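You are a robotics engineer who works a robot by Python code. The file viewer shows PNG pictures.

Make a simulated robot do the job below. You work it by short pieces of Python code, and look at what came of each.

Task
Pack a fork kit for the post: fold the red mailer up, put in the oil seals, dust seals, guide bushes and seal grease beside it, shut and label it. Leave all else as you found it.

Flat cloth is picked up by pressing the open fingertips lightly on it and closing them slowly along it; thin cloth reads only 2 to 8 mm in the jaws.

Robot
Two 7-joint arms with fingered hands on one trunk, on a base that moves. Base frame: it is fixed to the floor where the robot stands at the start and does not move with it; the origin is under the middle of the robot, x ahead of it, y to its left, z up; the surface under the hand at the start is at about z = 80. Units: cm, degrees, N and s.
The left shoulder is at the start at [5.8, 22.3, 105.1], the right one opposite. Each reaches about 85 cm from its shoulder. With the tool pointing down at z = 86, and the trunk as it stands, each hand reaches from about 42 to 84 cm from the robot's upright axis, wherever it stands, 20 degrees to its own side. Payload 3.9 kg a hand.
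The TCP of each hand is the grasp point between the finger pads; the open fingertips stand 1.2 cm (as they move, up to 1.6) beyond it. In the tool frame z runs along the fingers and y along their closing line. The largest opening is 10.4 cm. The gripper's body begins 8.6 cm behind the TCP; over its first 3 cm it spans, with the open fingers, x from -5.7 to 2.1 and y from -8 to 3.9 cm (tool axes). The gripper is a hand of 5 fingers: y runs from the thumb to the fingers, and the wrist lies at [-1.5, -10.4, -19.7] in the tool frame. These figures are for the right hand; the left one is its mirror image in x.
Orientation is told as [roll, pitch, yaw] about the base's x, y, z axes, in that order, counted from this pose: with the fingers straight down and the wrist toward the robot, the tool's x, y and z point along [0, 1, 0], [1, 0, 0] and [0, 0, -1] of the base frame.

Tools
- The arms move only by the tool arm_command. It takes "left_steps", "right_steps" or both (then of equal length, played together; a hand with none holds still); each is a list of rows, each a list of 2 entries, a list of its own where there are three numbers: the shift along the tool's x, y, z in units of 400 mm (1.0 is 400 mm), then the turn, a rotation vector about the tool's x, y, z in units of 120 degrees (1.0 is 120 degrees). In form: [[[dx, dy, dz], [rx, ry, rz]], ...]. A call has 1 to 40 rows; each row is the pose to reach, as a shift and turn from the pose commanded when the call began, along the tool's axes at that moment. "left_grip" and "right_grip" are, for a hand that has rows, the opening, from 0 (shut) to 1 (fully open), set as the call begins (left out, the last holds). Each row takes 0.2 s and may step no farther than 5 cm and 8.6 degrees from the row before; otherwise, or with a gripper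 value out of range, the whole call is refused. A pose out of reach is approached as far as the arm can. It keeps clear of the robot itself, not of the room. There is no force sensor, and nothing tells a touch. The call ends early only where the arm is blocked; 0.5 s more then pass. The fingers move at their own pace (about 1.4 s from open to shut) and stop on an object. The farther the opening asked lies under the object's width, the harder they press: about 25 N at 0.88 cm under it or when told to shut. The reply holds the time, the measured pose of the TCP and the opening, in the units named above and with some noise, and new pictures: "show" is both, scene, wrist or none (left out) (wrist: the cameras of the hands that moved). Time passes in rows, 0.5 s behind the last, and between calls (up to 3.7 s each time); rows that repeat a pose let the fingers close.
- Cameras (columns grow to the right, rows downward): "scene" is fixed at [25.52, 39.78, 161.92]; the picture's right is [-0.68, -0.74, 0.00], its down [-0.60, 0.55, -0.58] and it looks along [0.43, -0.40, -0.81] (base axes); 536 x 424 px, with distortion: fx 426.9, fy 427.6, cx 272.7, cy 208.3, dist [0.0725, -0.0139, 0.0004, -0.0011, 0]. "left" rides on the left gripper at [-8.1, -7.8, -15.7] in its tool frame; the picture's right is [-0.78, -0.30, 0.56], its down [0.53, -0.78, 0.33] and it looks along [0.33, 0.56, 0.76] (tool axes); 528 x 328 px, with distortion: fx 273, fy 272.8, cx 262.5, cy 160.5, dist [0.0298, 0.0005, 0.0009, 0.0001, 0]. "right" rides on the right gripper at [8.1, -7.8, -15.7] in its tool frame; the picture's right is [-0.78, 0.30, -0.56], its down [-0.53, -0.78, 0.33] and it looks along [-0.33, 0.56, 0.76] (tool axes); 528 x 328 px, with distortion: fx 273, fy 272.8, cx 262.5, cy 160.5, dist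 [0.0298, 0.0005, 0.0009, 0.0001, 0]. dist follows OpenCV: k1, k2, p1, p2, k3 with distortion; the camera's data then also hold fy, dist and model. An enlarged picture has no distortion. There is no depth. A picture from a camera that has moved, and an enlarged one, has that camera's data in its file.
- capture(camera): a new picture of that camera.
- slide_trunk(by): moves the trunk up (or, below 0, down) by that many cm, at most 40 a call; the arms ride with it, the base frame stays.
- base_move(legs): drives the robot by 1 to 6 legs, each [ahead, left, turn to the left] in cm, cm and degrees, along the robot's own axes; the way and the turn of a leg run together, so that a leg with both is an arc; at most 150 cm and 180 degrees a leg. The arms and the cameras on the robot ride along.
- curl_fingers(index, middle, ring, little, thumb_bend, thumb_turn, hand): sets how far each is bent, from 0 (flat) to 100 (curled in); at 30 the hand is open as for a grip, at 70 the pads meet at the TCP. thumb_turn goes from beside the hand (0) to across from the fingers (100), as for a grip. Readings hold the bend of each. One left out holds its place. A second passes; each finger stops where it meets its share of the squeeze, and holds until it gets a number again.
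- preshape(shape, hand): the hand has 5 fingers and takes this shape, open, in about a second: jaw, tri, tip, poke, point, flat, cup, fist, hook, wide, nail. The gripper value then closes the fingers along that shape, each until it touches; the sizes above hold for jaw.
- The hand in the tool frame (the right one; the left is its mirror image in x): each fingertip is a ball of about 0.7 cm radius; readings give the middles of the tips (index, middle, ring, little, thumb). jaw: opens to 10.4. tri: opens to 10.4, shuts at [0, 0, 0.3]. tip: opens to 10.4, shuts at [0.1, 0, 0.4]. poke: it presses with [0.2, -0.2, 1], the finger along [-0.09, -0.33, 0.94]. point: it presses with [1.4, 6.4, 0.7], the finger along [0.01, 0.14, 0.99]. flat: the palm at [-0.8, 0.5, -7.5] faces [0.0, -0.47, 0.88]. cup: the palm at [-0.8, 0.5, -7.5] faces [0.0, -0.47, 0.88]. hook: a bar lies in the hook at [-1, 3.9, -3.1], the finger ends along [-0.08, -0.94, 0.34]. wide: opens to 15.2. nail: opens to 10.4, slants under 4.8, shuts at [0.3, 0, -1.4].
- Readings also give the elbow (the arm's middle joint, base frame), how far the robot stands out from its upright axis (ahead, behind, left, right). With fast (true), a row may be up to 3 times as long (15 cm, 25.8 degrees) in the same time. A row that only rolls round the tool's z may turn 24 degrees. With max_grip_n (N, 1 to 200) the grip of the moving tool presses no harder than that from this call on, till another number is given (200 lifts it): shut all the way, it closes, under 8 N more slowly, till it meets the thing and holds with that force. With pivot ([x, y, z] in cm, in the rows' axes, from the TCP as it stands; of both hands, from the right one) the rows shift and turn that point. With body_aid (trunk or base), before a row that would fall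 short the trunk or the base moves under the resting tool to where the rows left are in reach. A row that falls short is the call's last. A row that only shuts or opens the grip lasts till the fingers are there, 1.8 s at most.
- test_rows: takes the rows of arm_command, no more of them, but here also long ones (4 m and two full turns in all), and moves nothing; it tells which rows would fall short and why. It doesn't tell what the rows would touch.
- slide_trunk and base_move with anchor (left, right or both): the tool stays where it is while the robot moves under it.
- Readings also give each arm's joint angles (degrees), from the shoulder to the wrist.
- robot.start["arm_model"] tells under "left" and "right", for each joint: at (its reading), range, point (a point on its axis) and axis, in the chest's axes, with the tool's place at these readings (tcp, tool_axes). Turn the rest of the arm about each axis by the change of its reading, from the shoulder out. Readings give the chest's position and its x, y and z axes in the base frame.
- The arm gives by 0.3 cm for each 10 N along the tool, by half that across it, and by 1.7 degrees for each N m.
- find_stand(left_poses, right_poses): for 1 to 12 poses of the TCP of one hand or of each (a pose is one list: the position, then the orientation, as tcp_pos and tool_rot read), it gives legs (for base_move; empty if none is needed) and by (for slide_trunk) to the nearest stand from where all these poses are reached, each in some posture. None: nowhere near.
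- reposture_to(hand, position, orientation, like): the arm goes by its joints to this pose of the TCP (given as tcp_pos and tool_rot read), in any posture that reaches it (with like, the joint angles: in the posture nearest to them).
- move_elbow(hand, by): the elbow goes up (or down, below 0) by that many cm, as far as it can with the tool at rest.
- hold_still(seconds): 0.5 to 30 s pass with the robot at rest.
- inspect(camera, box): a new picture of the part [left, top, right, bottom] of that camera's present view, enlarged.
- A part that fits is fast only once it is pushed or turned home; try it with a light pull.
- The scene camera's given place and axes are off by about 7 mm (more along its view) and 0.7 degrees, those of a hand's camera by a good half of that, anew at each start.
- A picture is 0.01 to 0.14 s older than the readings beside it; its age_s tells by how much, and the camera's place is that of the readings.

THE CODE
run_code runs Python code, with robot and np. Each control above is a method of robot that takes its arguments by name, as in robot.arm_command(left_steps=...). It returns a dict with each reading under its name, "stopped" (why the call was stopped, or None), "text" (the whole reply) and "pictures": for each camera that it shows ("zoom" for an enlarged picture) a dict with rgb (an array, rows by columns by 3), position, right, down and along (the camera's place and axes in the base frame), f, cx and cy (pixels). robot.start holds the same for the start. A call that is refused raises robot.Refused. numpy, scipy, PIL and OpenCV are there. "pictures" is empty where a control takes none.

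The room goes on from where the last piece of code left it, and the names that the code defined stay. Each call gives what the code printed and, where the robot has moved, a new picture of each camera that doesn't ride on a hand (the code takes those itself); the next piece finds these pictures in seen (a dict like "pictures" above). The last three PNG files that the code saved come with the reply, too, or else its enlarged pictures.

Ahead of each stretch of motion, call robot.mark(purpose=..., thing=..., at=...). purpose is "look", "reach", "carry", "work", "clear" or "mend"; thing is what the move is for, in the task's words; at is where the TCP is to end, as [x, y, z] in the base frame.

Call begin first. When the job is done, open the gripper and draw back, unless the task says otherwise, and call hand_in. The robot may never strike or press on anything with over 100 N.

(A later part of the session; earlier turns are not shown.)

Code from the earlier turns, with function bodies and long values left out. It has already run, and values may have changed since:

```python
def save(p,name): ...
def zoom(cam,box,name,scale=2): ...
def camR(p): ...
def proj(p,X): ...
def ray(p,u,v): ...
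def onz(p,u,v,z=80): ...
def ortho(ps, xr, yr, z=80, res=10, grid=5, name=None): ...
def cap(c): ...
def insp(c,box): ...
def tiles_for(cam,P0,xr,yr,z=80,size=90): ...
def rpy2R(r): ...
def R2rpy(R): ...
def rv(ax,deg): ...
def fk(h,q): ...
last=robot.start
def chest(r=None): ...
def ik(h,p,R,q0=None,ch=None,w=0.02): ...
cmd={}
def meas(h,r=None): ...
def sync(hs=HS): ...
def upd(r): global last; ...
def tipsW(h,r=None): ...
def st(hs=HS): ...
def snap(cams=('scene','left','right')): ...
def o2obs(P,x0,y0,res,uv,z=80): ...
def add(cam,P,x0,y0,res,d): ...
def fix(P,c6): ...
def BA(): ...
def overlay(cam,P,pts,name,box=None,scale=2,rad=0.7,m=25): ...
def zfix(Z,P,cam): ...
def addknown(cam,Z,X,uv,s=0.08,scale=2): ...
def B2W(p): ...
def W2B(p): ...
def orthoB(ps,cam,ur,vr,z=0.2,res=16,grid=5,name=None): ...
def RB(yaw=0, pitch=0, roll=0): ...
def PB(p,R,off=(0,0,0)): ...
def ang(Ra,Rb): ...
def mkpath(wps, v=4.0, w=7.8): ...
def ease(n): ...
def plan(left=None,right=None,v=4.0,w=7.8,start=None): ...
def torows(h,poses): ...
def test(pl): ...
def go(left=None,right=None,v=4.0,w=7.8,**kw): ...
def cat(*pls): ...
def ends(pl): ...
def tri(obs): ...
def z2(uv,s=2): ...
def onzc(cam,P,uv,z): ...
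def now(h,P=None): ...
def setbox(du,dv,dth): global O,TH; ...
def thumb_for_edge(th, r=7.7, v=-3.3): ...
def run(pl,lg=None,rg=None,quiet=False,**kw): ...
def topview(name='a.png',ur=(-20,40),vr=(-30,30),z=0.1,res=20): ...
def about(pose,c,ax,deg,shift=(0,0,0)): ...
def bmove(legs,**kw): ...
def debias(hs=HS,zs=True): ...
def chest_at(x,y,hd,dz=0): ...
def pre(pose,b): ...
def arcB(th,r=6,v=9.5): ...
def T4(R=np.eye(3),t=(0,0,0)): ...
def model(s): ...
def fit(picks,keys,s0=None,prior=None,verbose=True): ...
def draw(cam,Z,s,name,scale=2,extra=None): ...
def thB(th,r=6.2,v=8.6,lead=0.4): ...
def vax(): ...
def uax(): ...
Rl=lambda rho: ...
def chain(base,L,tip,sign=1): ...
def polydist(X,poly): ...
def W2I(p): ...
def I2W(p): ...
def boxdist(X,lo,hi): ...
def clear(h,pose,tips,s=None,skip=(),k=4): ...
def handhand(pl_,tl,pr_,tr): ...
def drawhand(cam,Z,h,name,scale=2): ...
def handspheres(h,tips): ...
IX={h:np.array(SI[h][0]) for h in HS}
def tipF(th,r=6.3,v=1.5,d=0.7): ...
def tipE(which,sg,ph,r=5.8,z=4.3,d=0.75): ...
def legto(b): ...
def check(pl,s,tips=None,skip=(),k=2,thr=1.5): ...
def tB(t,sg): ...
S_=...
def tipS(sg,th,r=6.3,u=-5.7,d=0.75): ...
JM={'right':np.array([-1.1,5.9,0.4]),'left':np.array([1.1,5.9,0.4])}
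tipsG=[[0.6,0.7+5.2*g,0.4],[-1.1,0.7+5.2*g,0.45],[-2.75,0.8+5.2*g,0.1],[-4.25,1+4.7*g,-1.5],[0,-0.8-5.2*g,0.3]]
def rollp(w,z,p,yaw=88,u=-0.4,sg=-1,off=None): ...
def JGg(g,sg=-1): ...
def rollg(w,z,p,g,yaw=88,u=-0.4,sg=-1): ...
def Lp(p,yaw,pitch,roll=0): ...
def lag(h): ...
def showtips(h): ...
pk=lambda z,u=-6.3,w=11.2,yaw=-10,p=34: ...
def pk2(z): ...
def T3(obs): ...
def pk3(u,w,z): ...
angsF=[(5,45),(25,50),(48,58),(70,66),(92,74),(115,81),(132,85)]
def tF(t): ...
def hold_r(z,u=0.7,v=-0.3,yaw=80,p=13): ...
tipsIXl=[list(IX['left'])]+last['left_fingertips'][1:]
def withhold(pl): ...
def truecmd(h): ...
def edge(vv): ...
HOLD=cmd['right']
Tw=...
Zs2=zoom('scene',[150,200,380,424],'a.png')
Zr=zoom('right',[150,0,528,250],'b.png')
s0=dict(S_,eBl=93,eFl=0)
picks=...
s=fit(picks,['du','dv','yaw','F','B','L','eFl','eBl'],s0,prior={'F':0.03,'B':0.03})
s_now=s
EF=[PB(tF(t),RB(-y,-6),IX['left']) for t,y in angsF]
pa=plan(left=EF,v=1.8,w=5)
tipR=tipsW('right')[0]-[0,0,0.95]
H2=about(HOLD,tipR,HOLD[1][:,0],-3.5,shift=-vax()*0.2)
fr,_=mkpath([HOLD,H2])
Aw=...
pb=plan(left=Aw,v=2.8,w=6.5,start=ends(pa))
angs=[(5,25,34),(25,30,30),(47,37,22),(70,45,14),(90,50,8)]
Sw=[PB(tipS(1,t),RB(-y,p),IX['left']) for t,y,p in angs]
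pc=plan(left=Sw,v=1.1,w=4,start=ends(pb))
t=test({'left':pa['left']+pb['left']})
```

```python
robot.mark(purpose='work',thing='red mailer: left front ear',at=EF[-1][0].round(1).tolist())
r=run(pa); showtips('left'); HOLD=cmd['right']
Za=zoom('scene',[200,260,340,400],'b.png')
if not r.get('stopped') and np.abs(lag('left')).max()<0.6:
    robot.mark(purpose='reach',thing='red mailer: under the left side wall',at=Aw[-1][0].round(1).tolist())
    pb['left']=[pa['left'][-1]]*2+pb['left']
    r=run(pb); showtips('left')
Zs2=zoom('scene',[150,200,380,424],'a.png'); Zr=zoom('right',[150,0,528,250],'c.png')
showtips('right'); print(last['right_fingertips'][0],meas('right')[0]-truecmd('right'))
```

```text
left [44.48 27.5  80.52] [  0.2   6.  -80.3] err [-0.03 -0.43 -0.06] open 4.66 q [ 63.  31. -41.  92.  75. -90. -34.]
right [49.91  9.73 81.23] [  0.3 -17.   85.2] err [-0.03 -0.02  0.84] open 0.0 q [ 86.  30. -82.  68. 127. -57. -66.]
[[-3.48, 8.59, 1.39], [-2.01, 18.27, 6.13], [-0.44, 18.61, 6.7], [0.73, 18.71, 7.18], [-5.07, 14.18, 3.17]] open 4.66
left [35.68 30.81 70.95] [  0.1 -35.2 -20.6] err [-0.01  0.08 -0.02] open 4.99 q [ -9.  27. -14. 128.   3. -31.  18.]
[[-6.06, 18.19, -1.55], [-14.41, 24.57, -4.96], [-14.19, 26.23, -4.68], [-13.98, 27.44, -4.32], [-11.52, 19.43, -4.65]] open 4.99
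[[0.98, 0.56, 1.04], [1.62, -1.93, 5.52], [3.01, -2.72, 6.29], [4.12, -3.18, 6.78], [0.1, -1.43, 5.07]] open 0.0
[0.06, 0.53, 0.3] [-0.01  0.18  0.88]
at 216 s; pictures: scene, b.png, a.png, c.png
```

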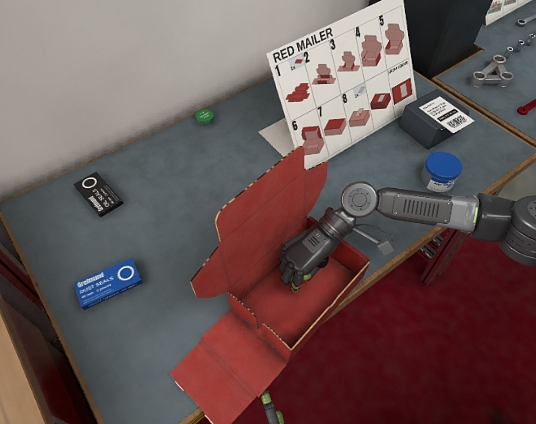

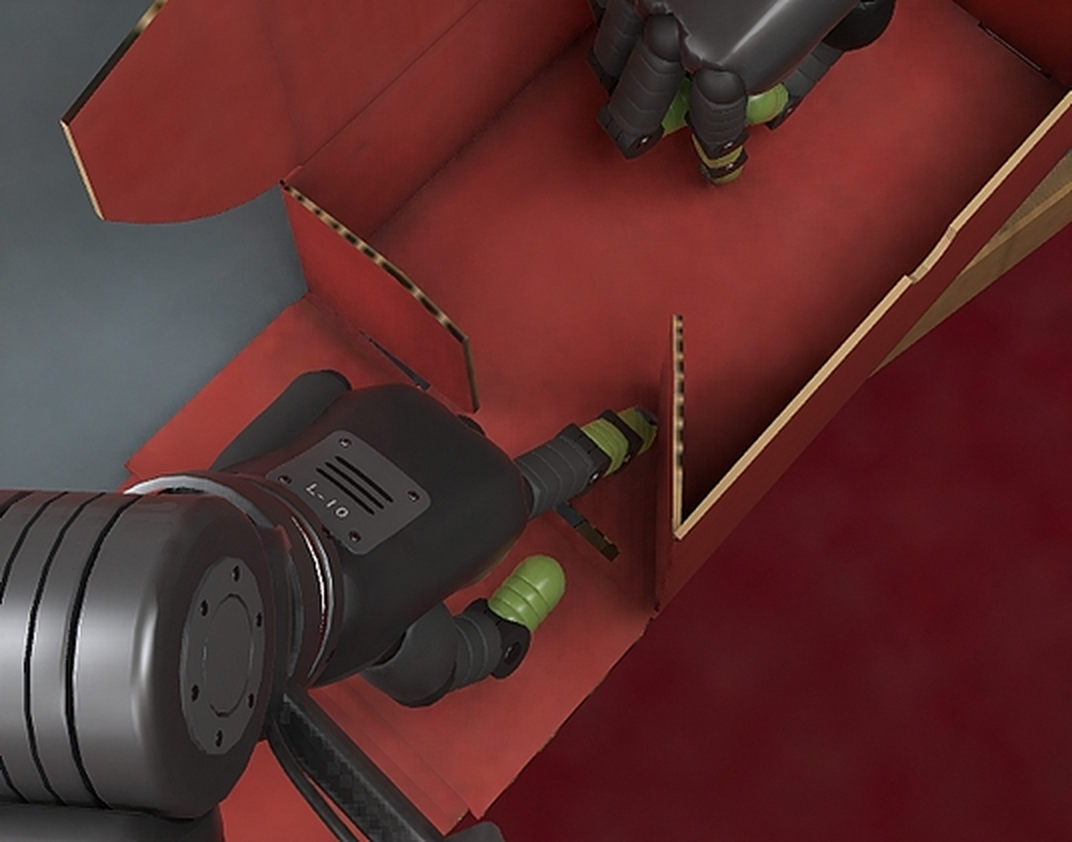

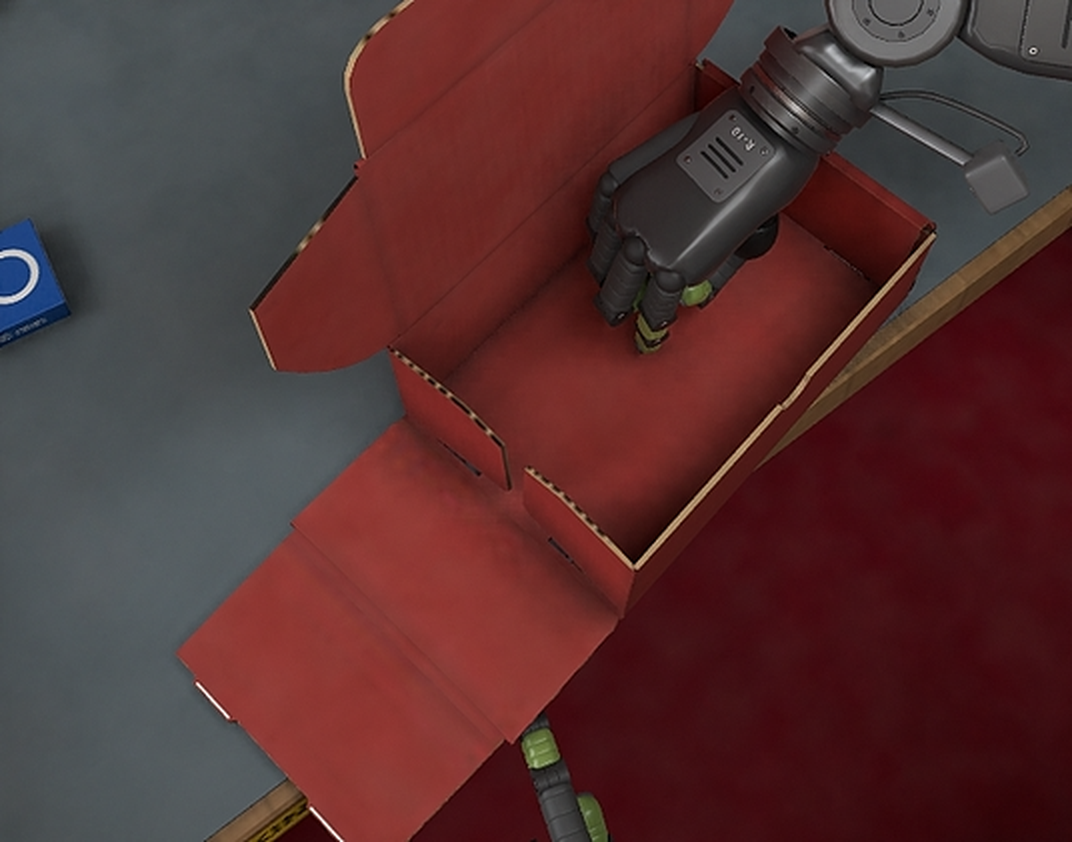

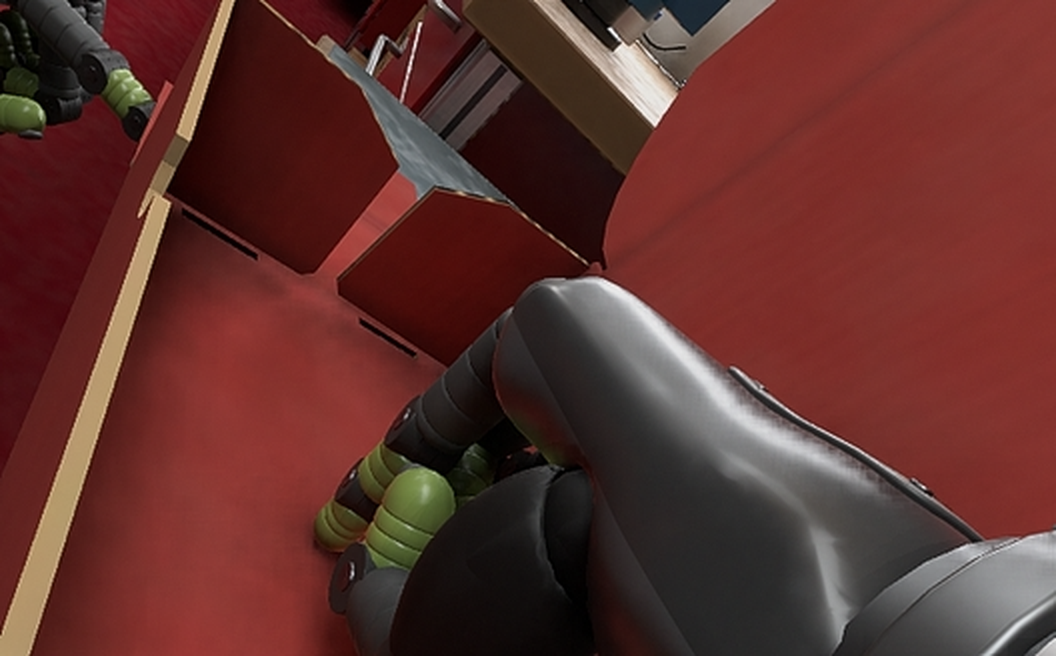

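```python
s0=dict(S_,eBl=95,eFl=94)
picks=[('scene',Zs2,{('wl',6):(250,309),('il',2):(177,655),('eBl',3):(505,443),('eBl',1):(510,488),('eFl',3):(527,469),('F',2):(637,569),('sr',2):(704,61),('sl',2):(291,524),('sl',1):(513,743),('F',3):(933,235),('sr',1):(937,230)}),
('right',Zr,{('eBl',3):(436,188),('eBl',1):(339,293),('slotFl',0):(220,234),('slotBl',0):(388,337),('eFl',1):(304,273)})]
s=fit(picks,['du','dv','yaw','F','B','L','eFl','eBl'],s0,prior={'F':0.03,'B':0.03})
setbox(s['du'],s['dv'],s['yaw'])
for k in ['F','B','L','eBl','eFl']: S_[k]=s[k]
Sw=[PB(tipS(1,t),RB(-y,p),IX['left']) for t,y,p in angs]
for (t,y,p),pz in zip(angs,Sw): print(t,clear('left',pz,tipsIXl,dict(S_,sl=t),skip={('sl','index3')},k=3))
pc=plan(left=Sw,v=1.1,w=4)
t=test(pc)
if 'every row' in t['text']:
    robot.mark(purpose='work',thing='red mailer: left side wall',at=Sw[-1][0].round(1).tolist())
    r=run(pc); showtips('left'); showtips('right')
Zs2=zoom('scene',[150,200,380,424],'a.png'); Zr=zoom('right',[150,0,528,250],'c.png')
```

```text
{'du': 0.14, 'dv': 0.39, 'yaw': -0.35, 'F': 88.23, 'B': 86.66, 'L': -1.2, 'eFl': 93.87, 'eBl': 95.03} rms 0.074 max 0.16
box [49.07 10.23 80.  ] 4.836264588484025
5 {'sl:index2': -0.3, 'il:index2': 0.4, 'table:index3': 1.1}
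25 {'sl:index2': -0.1, 'il:index2': 0.5, 'table:index3': 2.0}
47 {'sl:index2': 0.2, 'il:index2': 0.7, 'table:index3': 3.8}
70 {'sl:index2': 0.6, 'il:index2': 1.0, 'eFl:index3': 2.4}
90 {'eFl:index3': 0.3, 'sl:index2': 1.0, 'il:index3': 1.3}
every row is in reach
left fingertips at the last pose, as now bent (base frame): [[42.1, 22.1, 86.5], [36.2, 31.4, 88.2], [37.0, 32.7, 88.6], [37.7, 33.5, 89.1], [36.8, 25.8, 86.3]]
left [36.56 29.51 82.45] [  0.2  -8.  -45.7] err [-0.02 -0.23 -0.19] open 4.57 q [ 41.  46. -28. 129.  57. -75.  10.]
[[-6.59, 12.31, 5.74], [-11.15, 22.02, 7.85], [-10.14, 23.29, 8.34], [-9.31, 24.14, 8.81], [-10.92, 16.45, 5.91]] open 4.57
[[0.26, -1.35, 1.04], [1.57, -2.43, 5.57], [2.97, -3.22, 6.34], [4.08, -3.66, 6.83], [0.04, -1.94, 5.12]] open 0.0
at 220 s; pictures: scene, a.png, c.png
```

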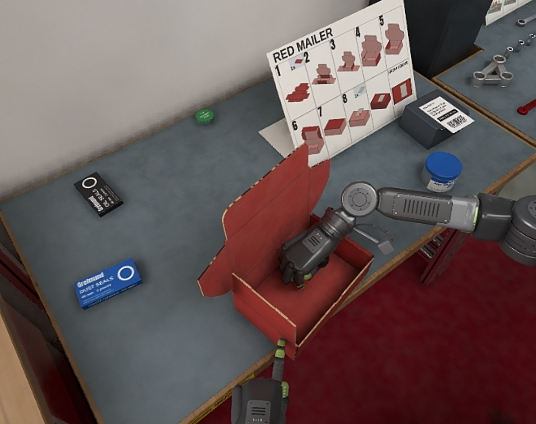

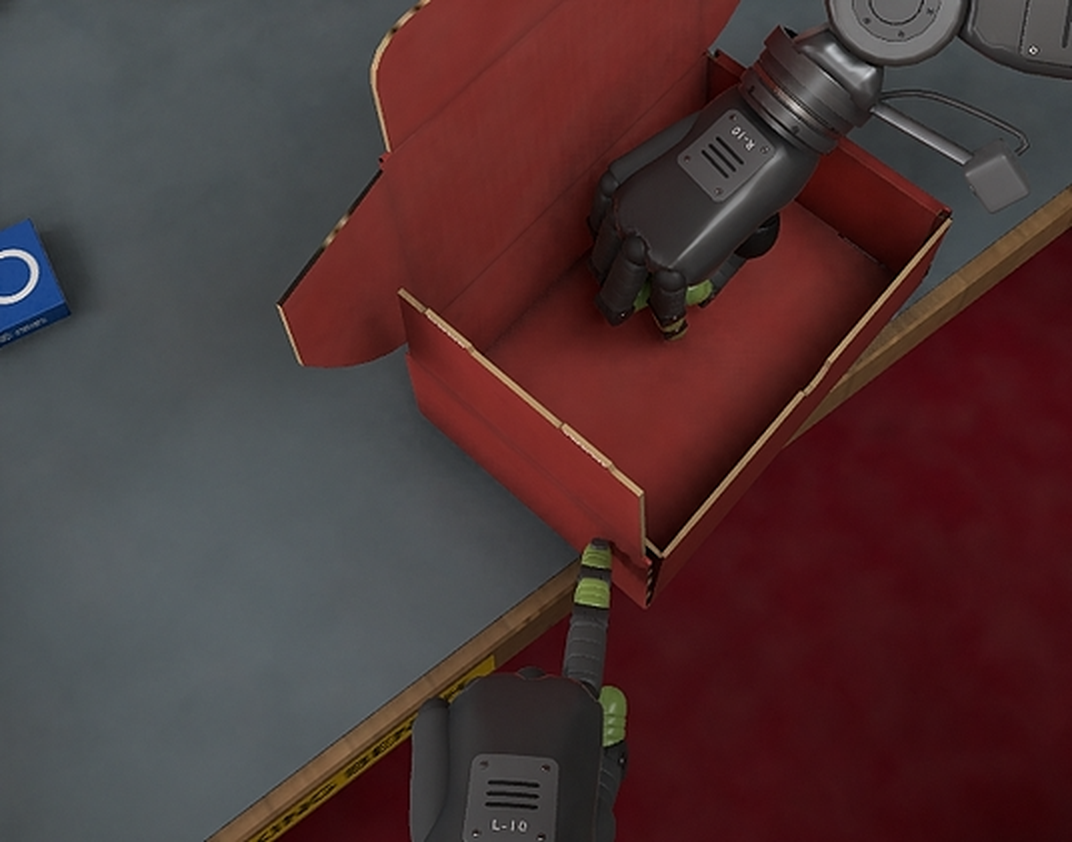

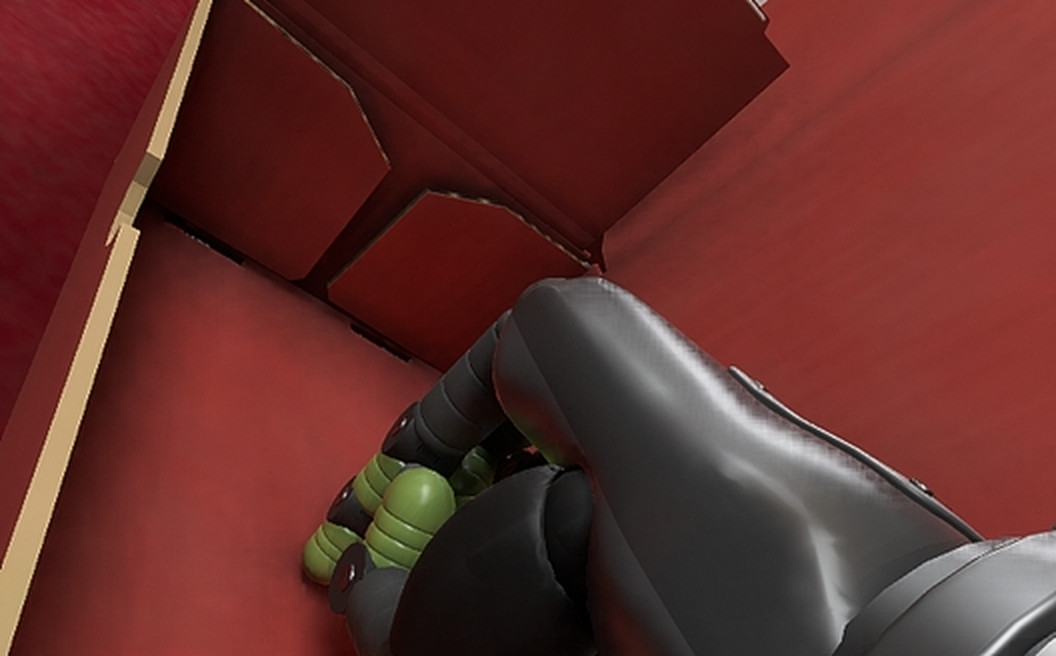

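```python
s0=dict(S_,sl=90,il=0)
picks=[('scene',Zs2,{('wl',6):(277,306),('il',2):(401,292),('il',1):(642,492),('F',2):(660,557),('sr',2):(713,52),('sl',0):(648,606),('sl',3):(421,415),('F',3):(949,220),('sr',1):(953,214)}),
('right',Zr,{('eBl',3):(429,190),('eBl',1):(330,300),('slotFl',0):(205,240),('slotBl',0):(381,343),('eFl',1):(296,280),('il',2):(790,65)})]
s=fit(picks,['du','dv','yaw','F','B','L','eFl','eBl','sl','il'],s0,prior={'F':0.03,'B':0.03})
setbox(s['du'],s['dv'],s['yaw'])
for k in ['F','B','L','eBl','eFl']: S_[k]=s[k]
print([edge(v_) for v_ in (-12,0,12,18)])
Xw=[PB([-5.7,17.5,5.4],RB(-56,13),IX['left']),PB([-1.2,23.6,8.8],RB(-76,29),JM['left'])]
pl=plan(left=Xw,v=2.6,w=6.5); check(pl,dict(S_,sl=56),tips={'left':tipsIXl},thr=0.8)
tipsJl=[[-0.6,5.9,0.3],[1.1,5.9,0.4],[2.8,6,0],[4.3,5.7,-1.9],[0,-6,0.2]]
print(clear('left',Xw[-1],tipsJl,dict(S_,sl=56),k=4))
def rl(w,z,p,g=0.53,yaw=88,u=-0.4): return PB([u,w,z],RB(-yaw,p),[1.1,0.7+5.2*g,0.4])
wp=[rl(21.5,9.3,32,yaw=82),rl(17.5,9.9,33,yaw=86),rl(13.3,10.3,33),rl(11.5,11.2,33),rl(9.86,11.6,32),rl(7.75,10.8,29),rl(6.45,9.25,20)]
p2=plan(left=wp,v=1.7,w=4,start=ends(pl)); t=test(cat(pl,p2))
tipsGl=(np.array(tipsG)*[-1,1,1]).tolist()
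for p_ in wp: print(clear('left',p_,tipsGl,None,k=2),handhand(p_,tipsGl,meas('right'),last['right_fingertips']),W2B(p_[0]+p_[1]@np.array(tipsGl[4])).round(1))
```

```text
{'du': -0.21, 'dv': -1.05, 'yaw': 1.2, 'F': 87.92, 'B': 87.6, 'L': -2.03, 'eFl': 94.18, 'eBl': 93.98, 'sl': 100.69, 'il': -24.64} rms 0.09 max 0.21
box [48.95  9.16 80.  ] 6.0406582618676214
[np.float64(-9.6), np.float64(-7.13), np.float64(-4.66), np.float64(-3.43)]
0 [('l', {'sl:index2': -0.8, 'il:index2': -0.6})]
1 [('l', {'sl:index3': 0.5})]
5 [('l', {'il:index3': 0.2})]
6 [('l', {'il:index3': -0.4})]
{'il:middle2': 2.8, 'table:thumb3': 4.6, 'cabinet:wrist': 6.2, 'sl:index3': 6.4}
every row is in reach
left fingertips at the last pose, as now bent (base frame): [[45.5, 9.8, 95.0], [46.8, 21.2, 93.6], [48.2, 21.8, 93.9], [49.3, 22.1, 94.4], [44.0, 16.1, 92.6]]
{'table:thumb3': 4.9, 'cabinet:wrist': 5.4} ('middle2', 'index1', 17.7) [-2.3 27.3  5.7]
{'table:thumb3': 5.4, 'cabinet:wrist': 6.8} ('middle2', 'index1', 13.9) [-1.9 23.3  6.2]
{'table:thumb3': 5.8, 'cabinet:wrist': 9.7} ('middle2', 'index1', 10.0) [-1.7 19.2  6.6]
{'table:thumb3': 6.7, 'cabinet:wrist': 11.7} ('middle2', 'index1', 8.7) [-1.7 17.4  7.5]
{'table:thumb3': 7.2, 'cabinet:wrist': 13.5} ('middle2', 'index1', 7.4) [-1.7 15.8  8. ]
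{'table:thumb3': 6.7, 'cabinet:wrist': 15.8} ('middle2', 'index1', 5.1) [-1.7 13.9  7.5]
{'table:thumb3': 6.1, 'cabinet:wrist': 19.4} ('middle2', 'index1', 3.0) [-1.7 13.   6.9]
at 220 s; pictures: scene
```

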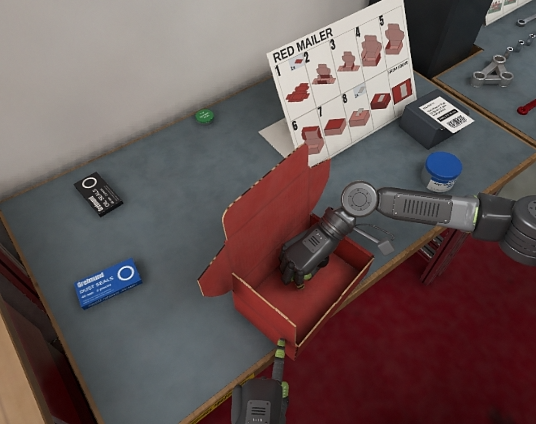

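```python
robot.mark(purpose='reach',thing='red mailer: left inner wall',at=Xw[-1][0].round(1).tolist())
r=run(pl); upd(robot.preshape(shape='jaw',hand='left')); print(last['left_fingertips']); st(); showtips('right')
print(meas('right')[0]-truecmd('right'), truecmd('left')-cmd['left'][0])
Zs2=zoom('scene',[150,200,380,424],'a.png'); Zr=zoom('right',[150,0,528,250],'c.png'); Zl=zoom('left',[100,0,460,240],'b.png')
```

```text
left [42.74 36.97 86.47] [  0.4 -29.  -70.8] err [ 0.33 -0.19  0.18] open 5.01 q [ 39.  51. -14. 100. 107. -68. -50.]
[[-0.59, 5.92, 0.3], [1.05, 5.06, 0.49], [2.77, 5.32, 0.21], [4.37, 4.85, -1.43], [-0.25, -5.64, 0.25]]
left [42.74 36.98 86.46] [  0.4 -29.  -70.8] err [ 0.33 -0.18  0.17] open 9.66 q [ 39.  51. -14. 100. 107. -68. -50.]
right [49.9   9.63 81.22] [  0.2 -16.7  85.1] err [-0.04 -0.12  0.83] open 0.0 q [ 86.  30. -82.  68. 127. -57. -66.]
[[0.48, -0.34, 1.13], [1.66, -1.5, 5.58], [3.03, -2.31, 6.35], [4.13, -2.78, 6.85], [0.14, -0.97, 5.13]] open 0.0
[-0.03 -0.07  0.92] [ 0.13 -0.43  0.36]
at 223 s; pictures: scene, a.png, c.png, b.png
```

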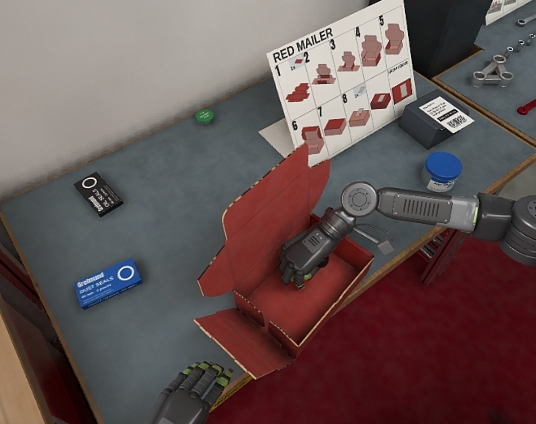

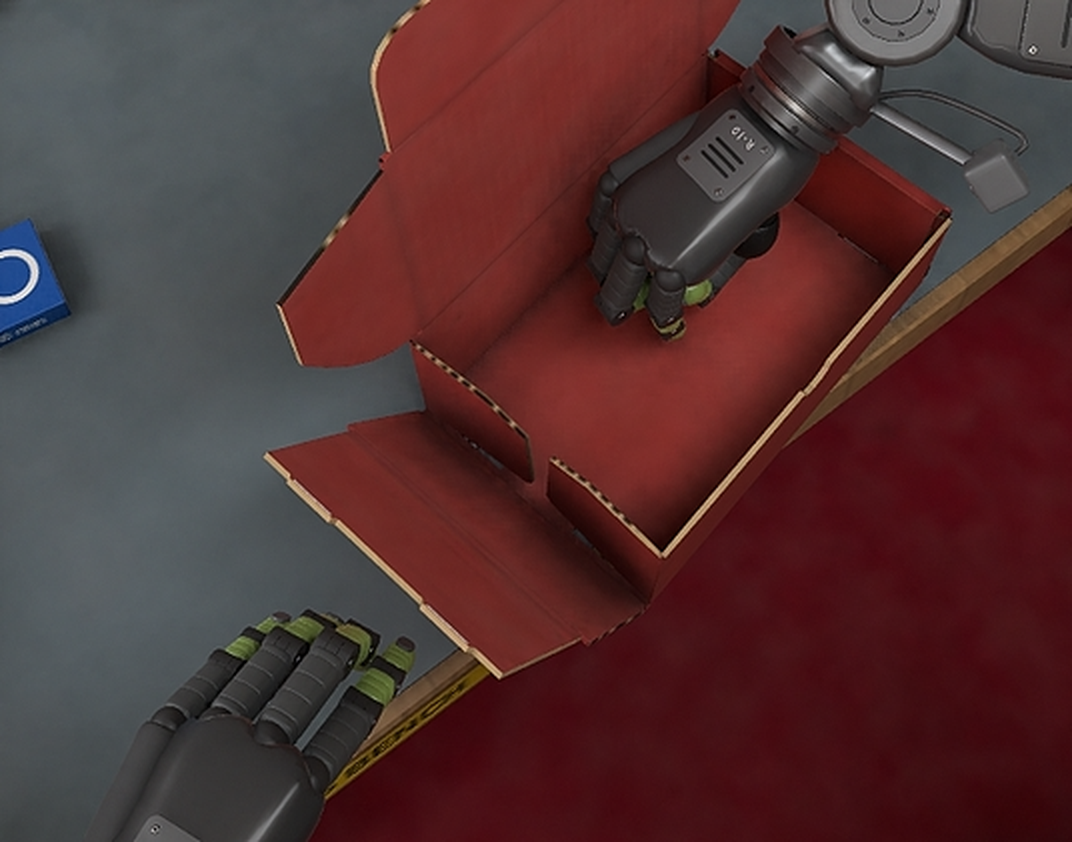

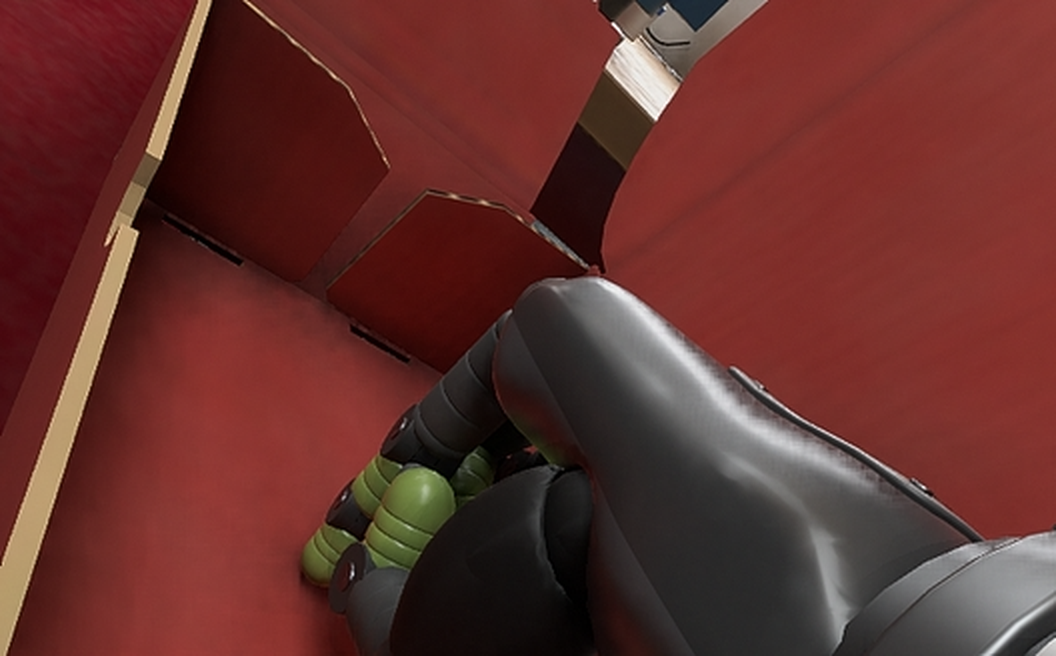

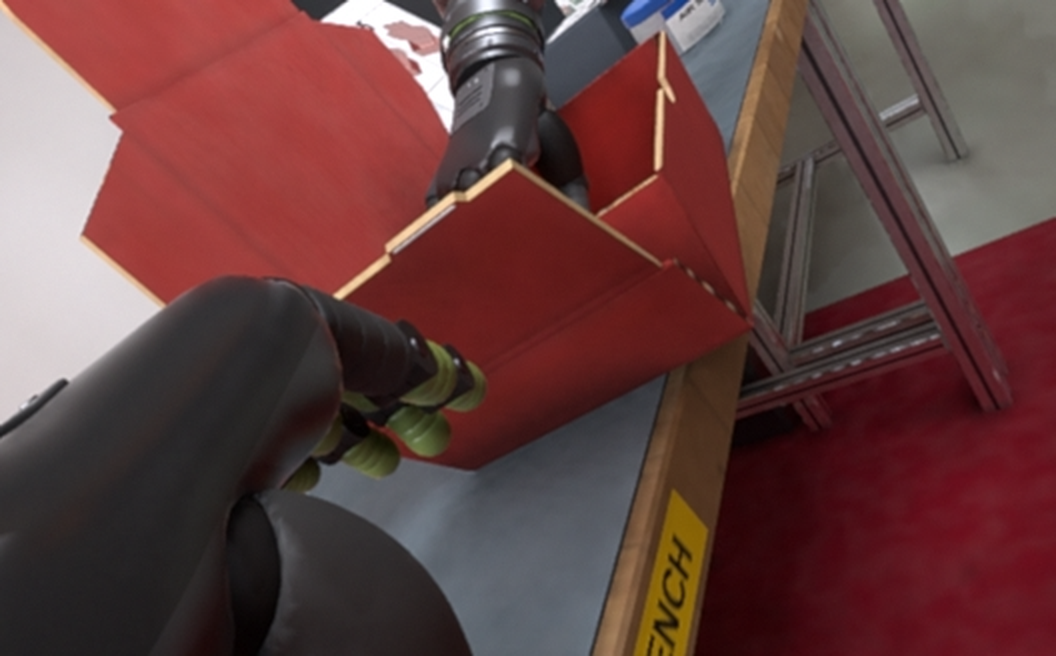

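```python
debias(['left'])
pl=plan(left=wp[:6],v=1.6,w=4)
robot.mark(purpose='work',thing='red mailer: left side wall, roll the inner panel over the ears',at=wp[5][0].round(1).tolist())
r=run(pl,lg=0.53); showtips('left'); st(['right']); showtips('right')
Zs2=zoom('scene',[180,230,350,390],'a.png'); Zr=zoom('right',[150,0,528,250],'c.png'); Zl=zoom('left',[200,80,420,260],'b.png')
```

```text
debias left [ 0.34 -0.21  0.18]
left [45.7  19.77 89.44] [  0.5 -29.2 -83. ] err [-0.5  -0.09 -0.03] open 5.47 q [ 59.  29. -32.  91.  96. -70. -43.]
[[-2.68, 7.69, 10.77], [-0.87, 7.75, 10.75], [0.72, 7.9, 11.13], [2.12, 8.4, 12.29], [-2.15, 13.83, 7.48]] open 5.47
right [49.89  9.61 81.22] [  0.2 -16.8  85.1] err [-0.05 -0.14  0.83] open 0.0 q [ 86.  30. -82.  68. 127. -57. -66.]
[[0.47, -0.36, 1.13], [1.64, -1.53, 5.58], [3.02, -2.34, 6.35], [4.12, -2.81, 6.84], [0.12, -1.0, 5.13]] open 0.0
at 226 s; pictures: scene, a.png, c.png, b.png
```

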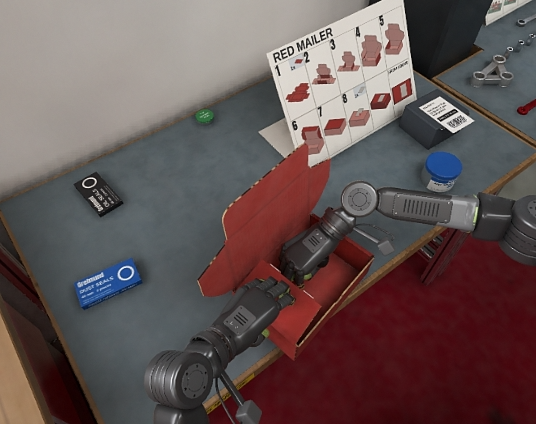

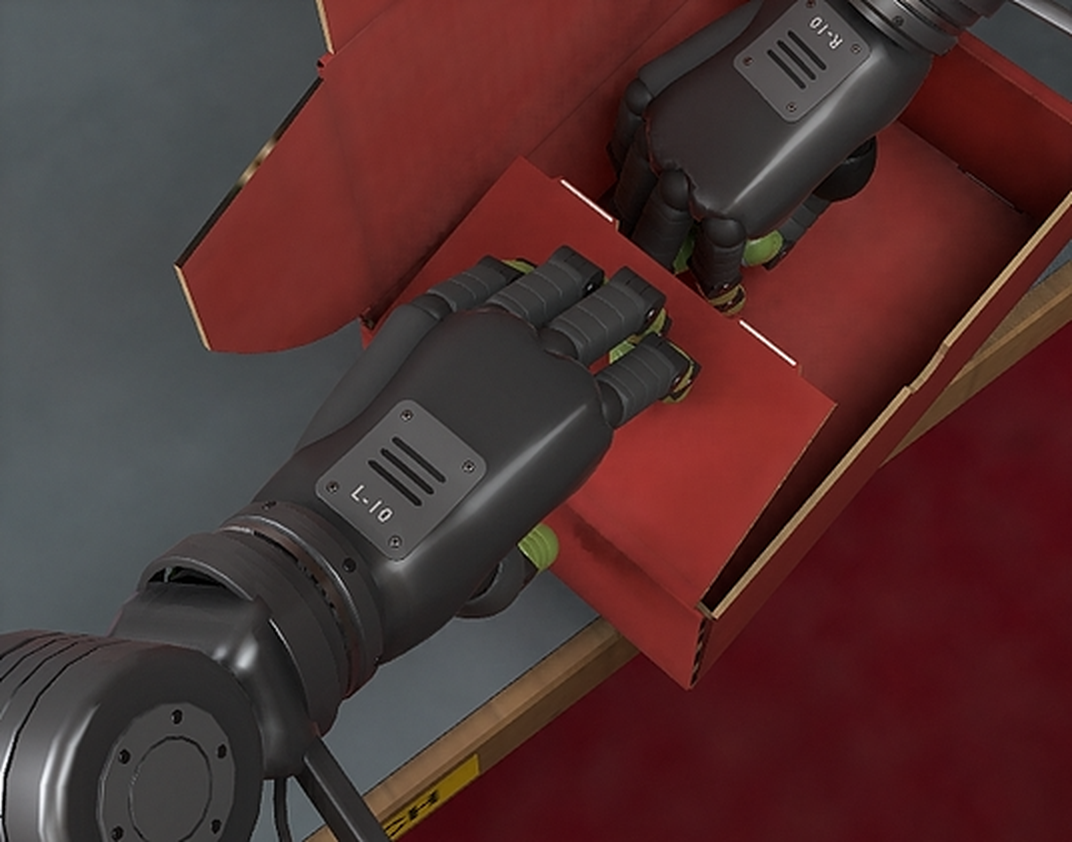

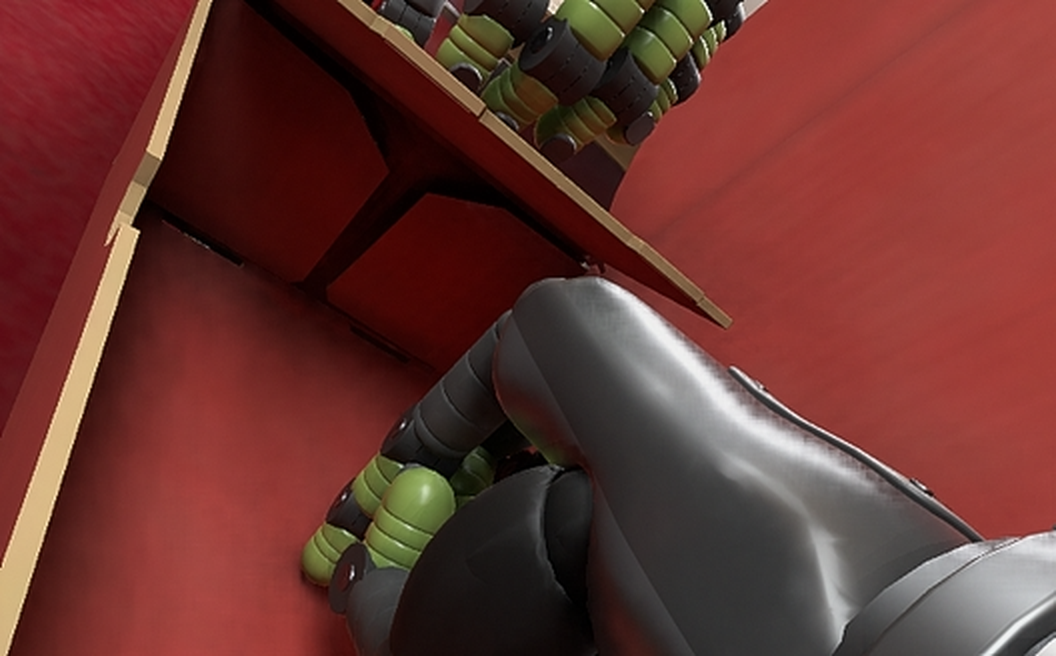

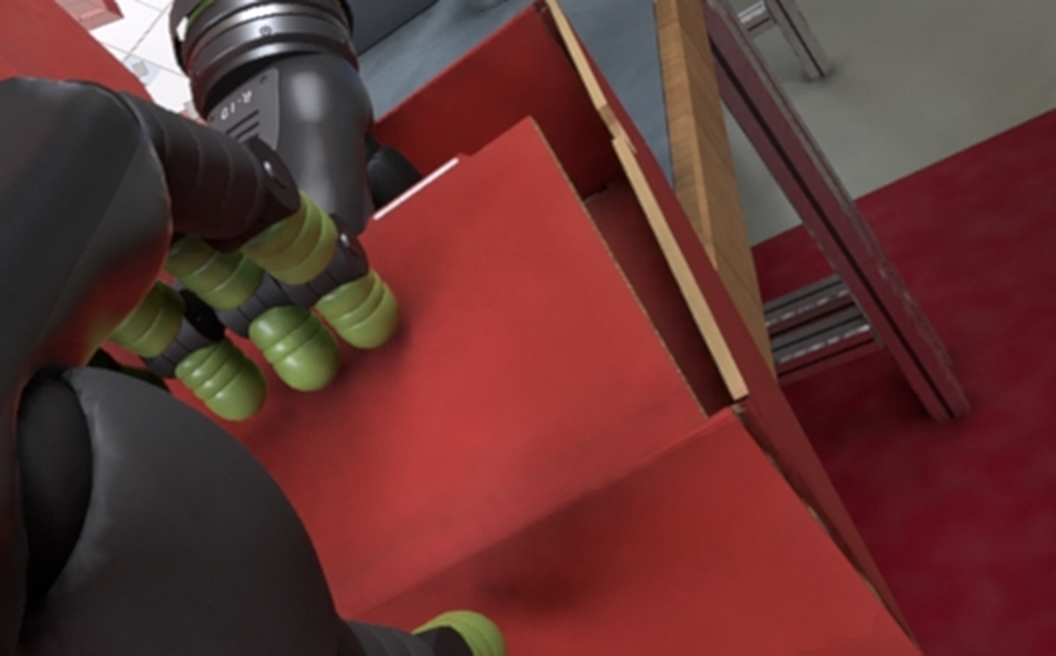

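```python
steps=[(0.53,[rl(6.45,9.25,20),rl(6.2,7.7,15),rl(6.2,6.9,11)])]
robot.mark(purpose='work',thing='red mailer: roll the left inner wall down',at=steps[-1][1][-1][0].round(1).tolist())
r=run(plan(left=steps[0][1],v=1.1,w=4)); showtips('left')
Zs2=zoom('scene',[220,270,330,370],'a.png'); Zr=zoom('right',[150,0,528,250],'c.png'); Zl=zoom('left',[280,110,420,230],'b.png')
```

```text
left [45.72 18.34 86.67] [  0.1 -11.  -82.9] err [-0.61 -0.23  0.04] open 5.52 q [ 69.  26. -44.  89.  86. -77. -34.]
[[-2.8, 6.02, 6.94], [-1.11, 5.9, 6.94], [0.6, 6.1, 7.31], [2.02, 6.21, 8.55], [-2.3, 12.87, 5.72]] open 5.52
at 228 s; pictures: scene, a.png, c.png, b.png
```

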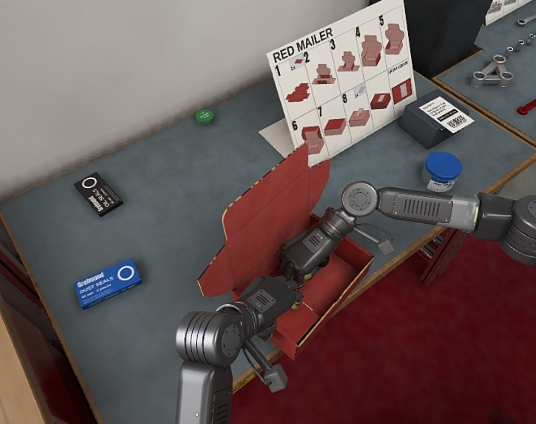

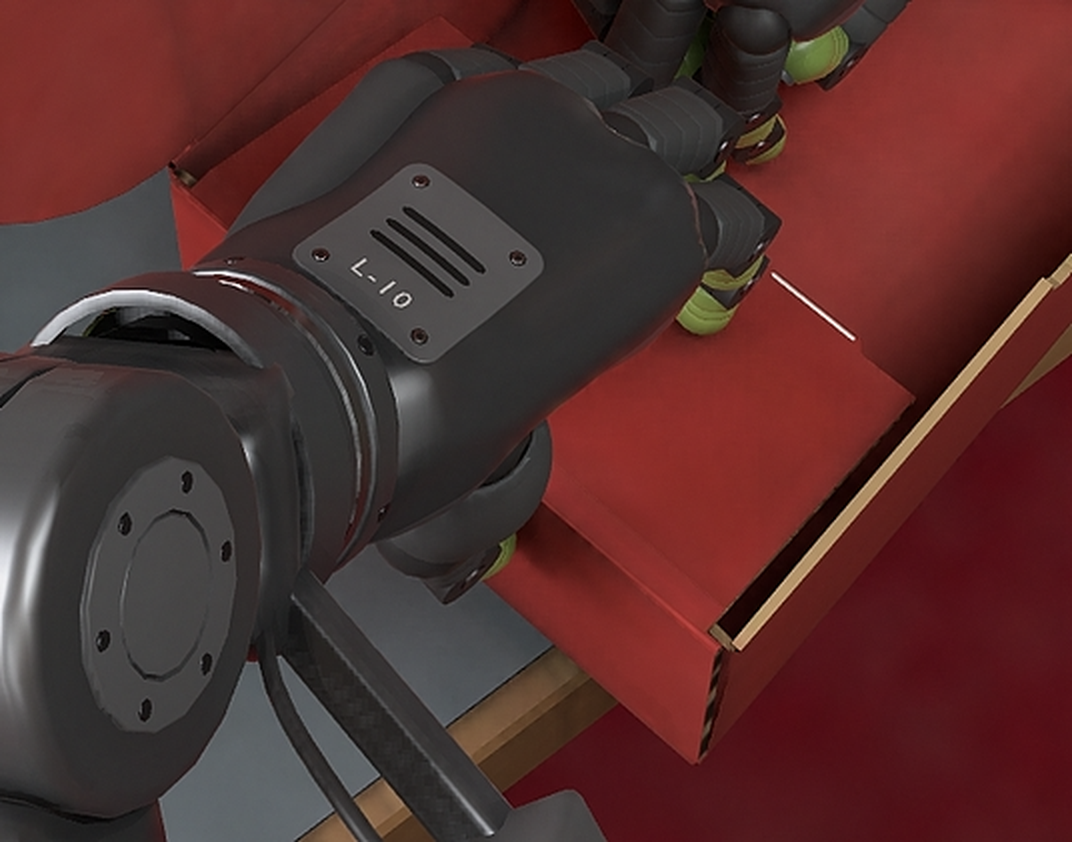

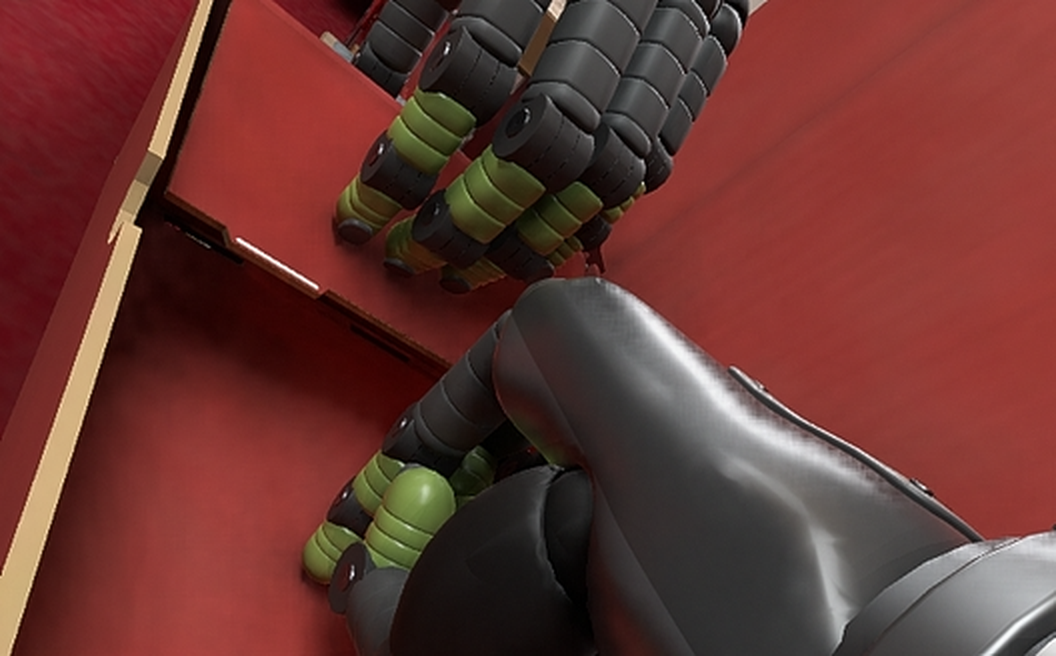

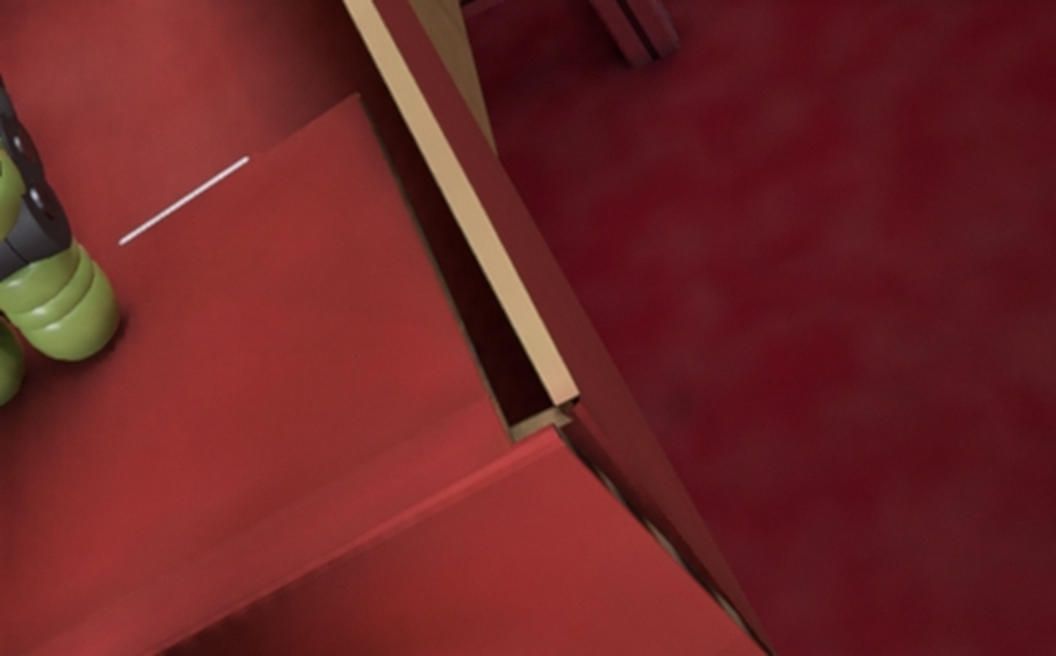

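```python
e=truecmd('left')-cmd['left'][0]; print(e); cmd['left']=(cmd['left'][0]+np.array([-0.55,-0.25,0]),cmd['left'][1])
steps=[(0.43,rl(7.05,5.4,5,0.43,u=-0.9)),(0.32,rl(8.2,4.4,2,0.32,u=-0.9))]
robot.mark(purpose='work',thing='red mailer: roll the left inner wall down',at=steps[-1][1][0].round(1).tolist())
for gg,w_ in steps:
    f,_=mkpath([cmd['left'],w_])
    r=run({'left':[f(0.4),f(0.75),f(1.0)]},lg=gg,max_grip_n=20)
    showtips('left')
    if lag('left')[2]>0.5 or r.get('stopped'): print('HALT'); break
Zs2=zoom('scene',[220,270,330,370],'a.png'); Zr=zoom('right',[150,0,528,250],'c.png'); Zl=zoom('left',[260,80,420,210],'b.png')
```

```text
[-0.52 -0.14 -0.05]
left [45.93 18.87 85.61] [  0.3  -4.7 -83. ] err [0.12 0.02 0.07] open 4.5 q [ 71.  25. -47.  87.  83. -80. -32.]
[[-2.55, 7.12, 5.47], [-0.75, 6.98, 5.5], [0.69, 7.41, 5.83], [2.34, 7.48, 7.13], [-2.11, 12.83, 5.07]] open 4.5
left [45.82 19.37 84.85] [  0.2  -2.  -82.9] err [ 0.05 -0.05  0.13] open 3.78 q [ 72.  25. -48.  87.  82. -82. -32.]
[[-2.58, 8.1, 4.54], [-0.88, 7.8, 4.66], [0.86, 8.31, 4.88], [2.28, 8.23, 6.15], [-2.1, 12.84, 4.56]] open 3.78
at 230 s; pictures: scene, a.png, c.png, b.png
```

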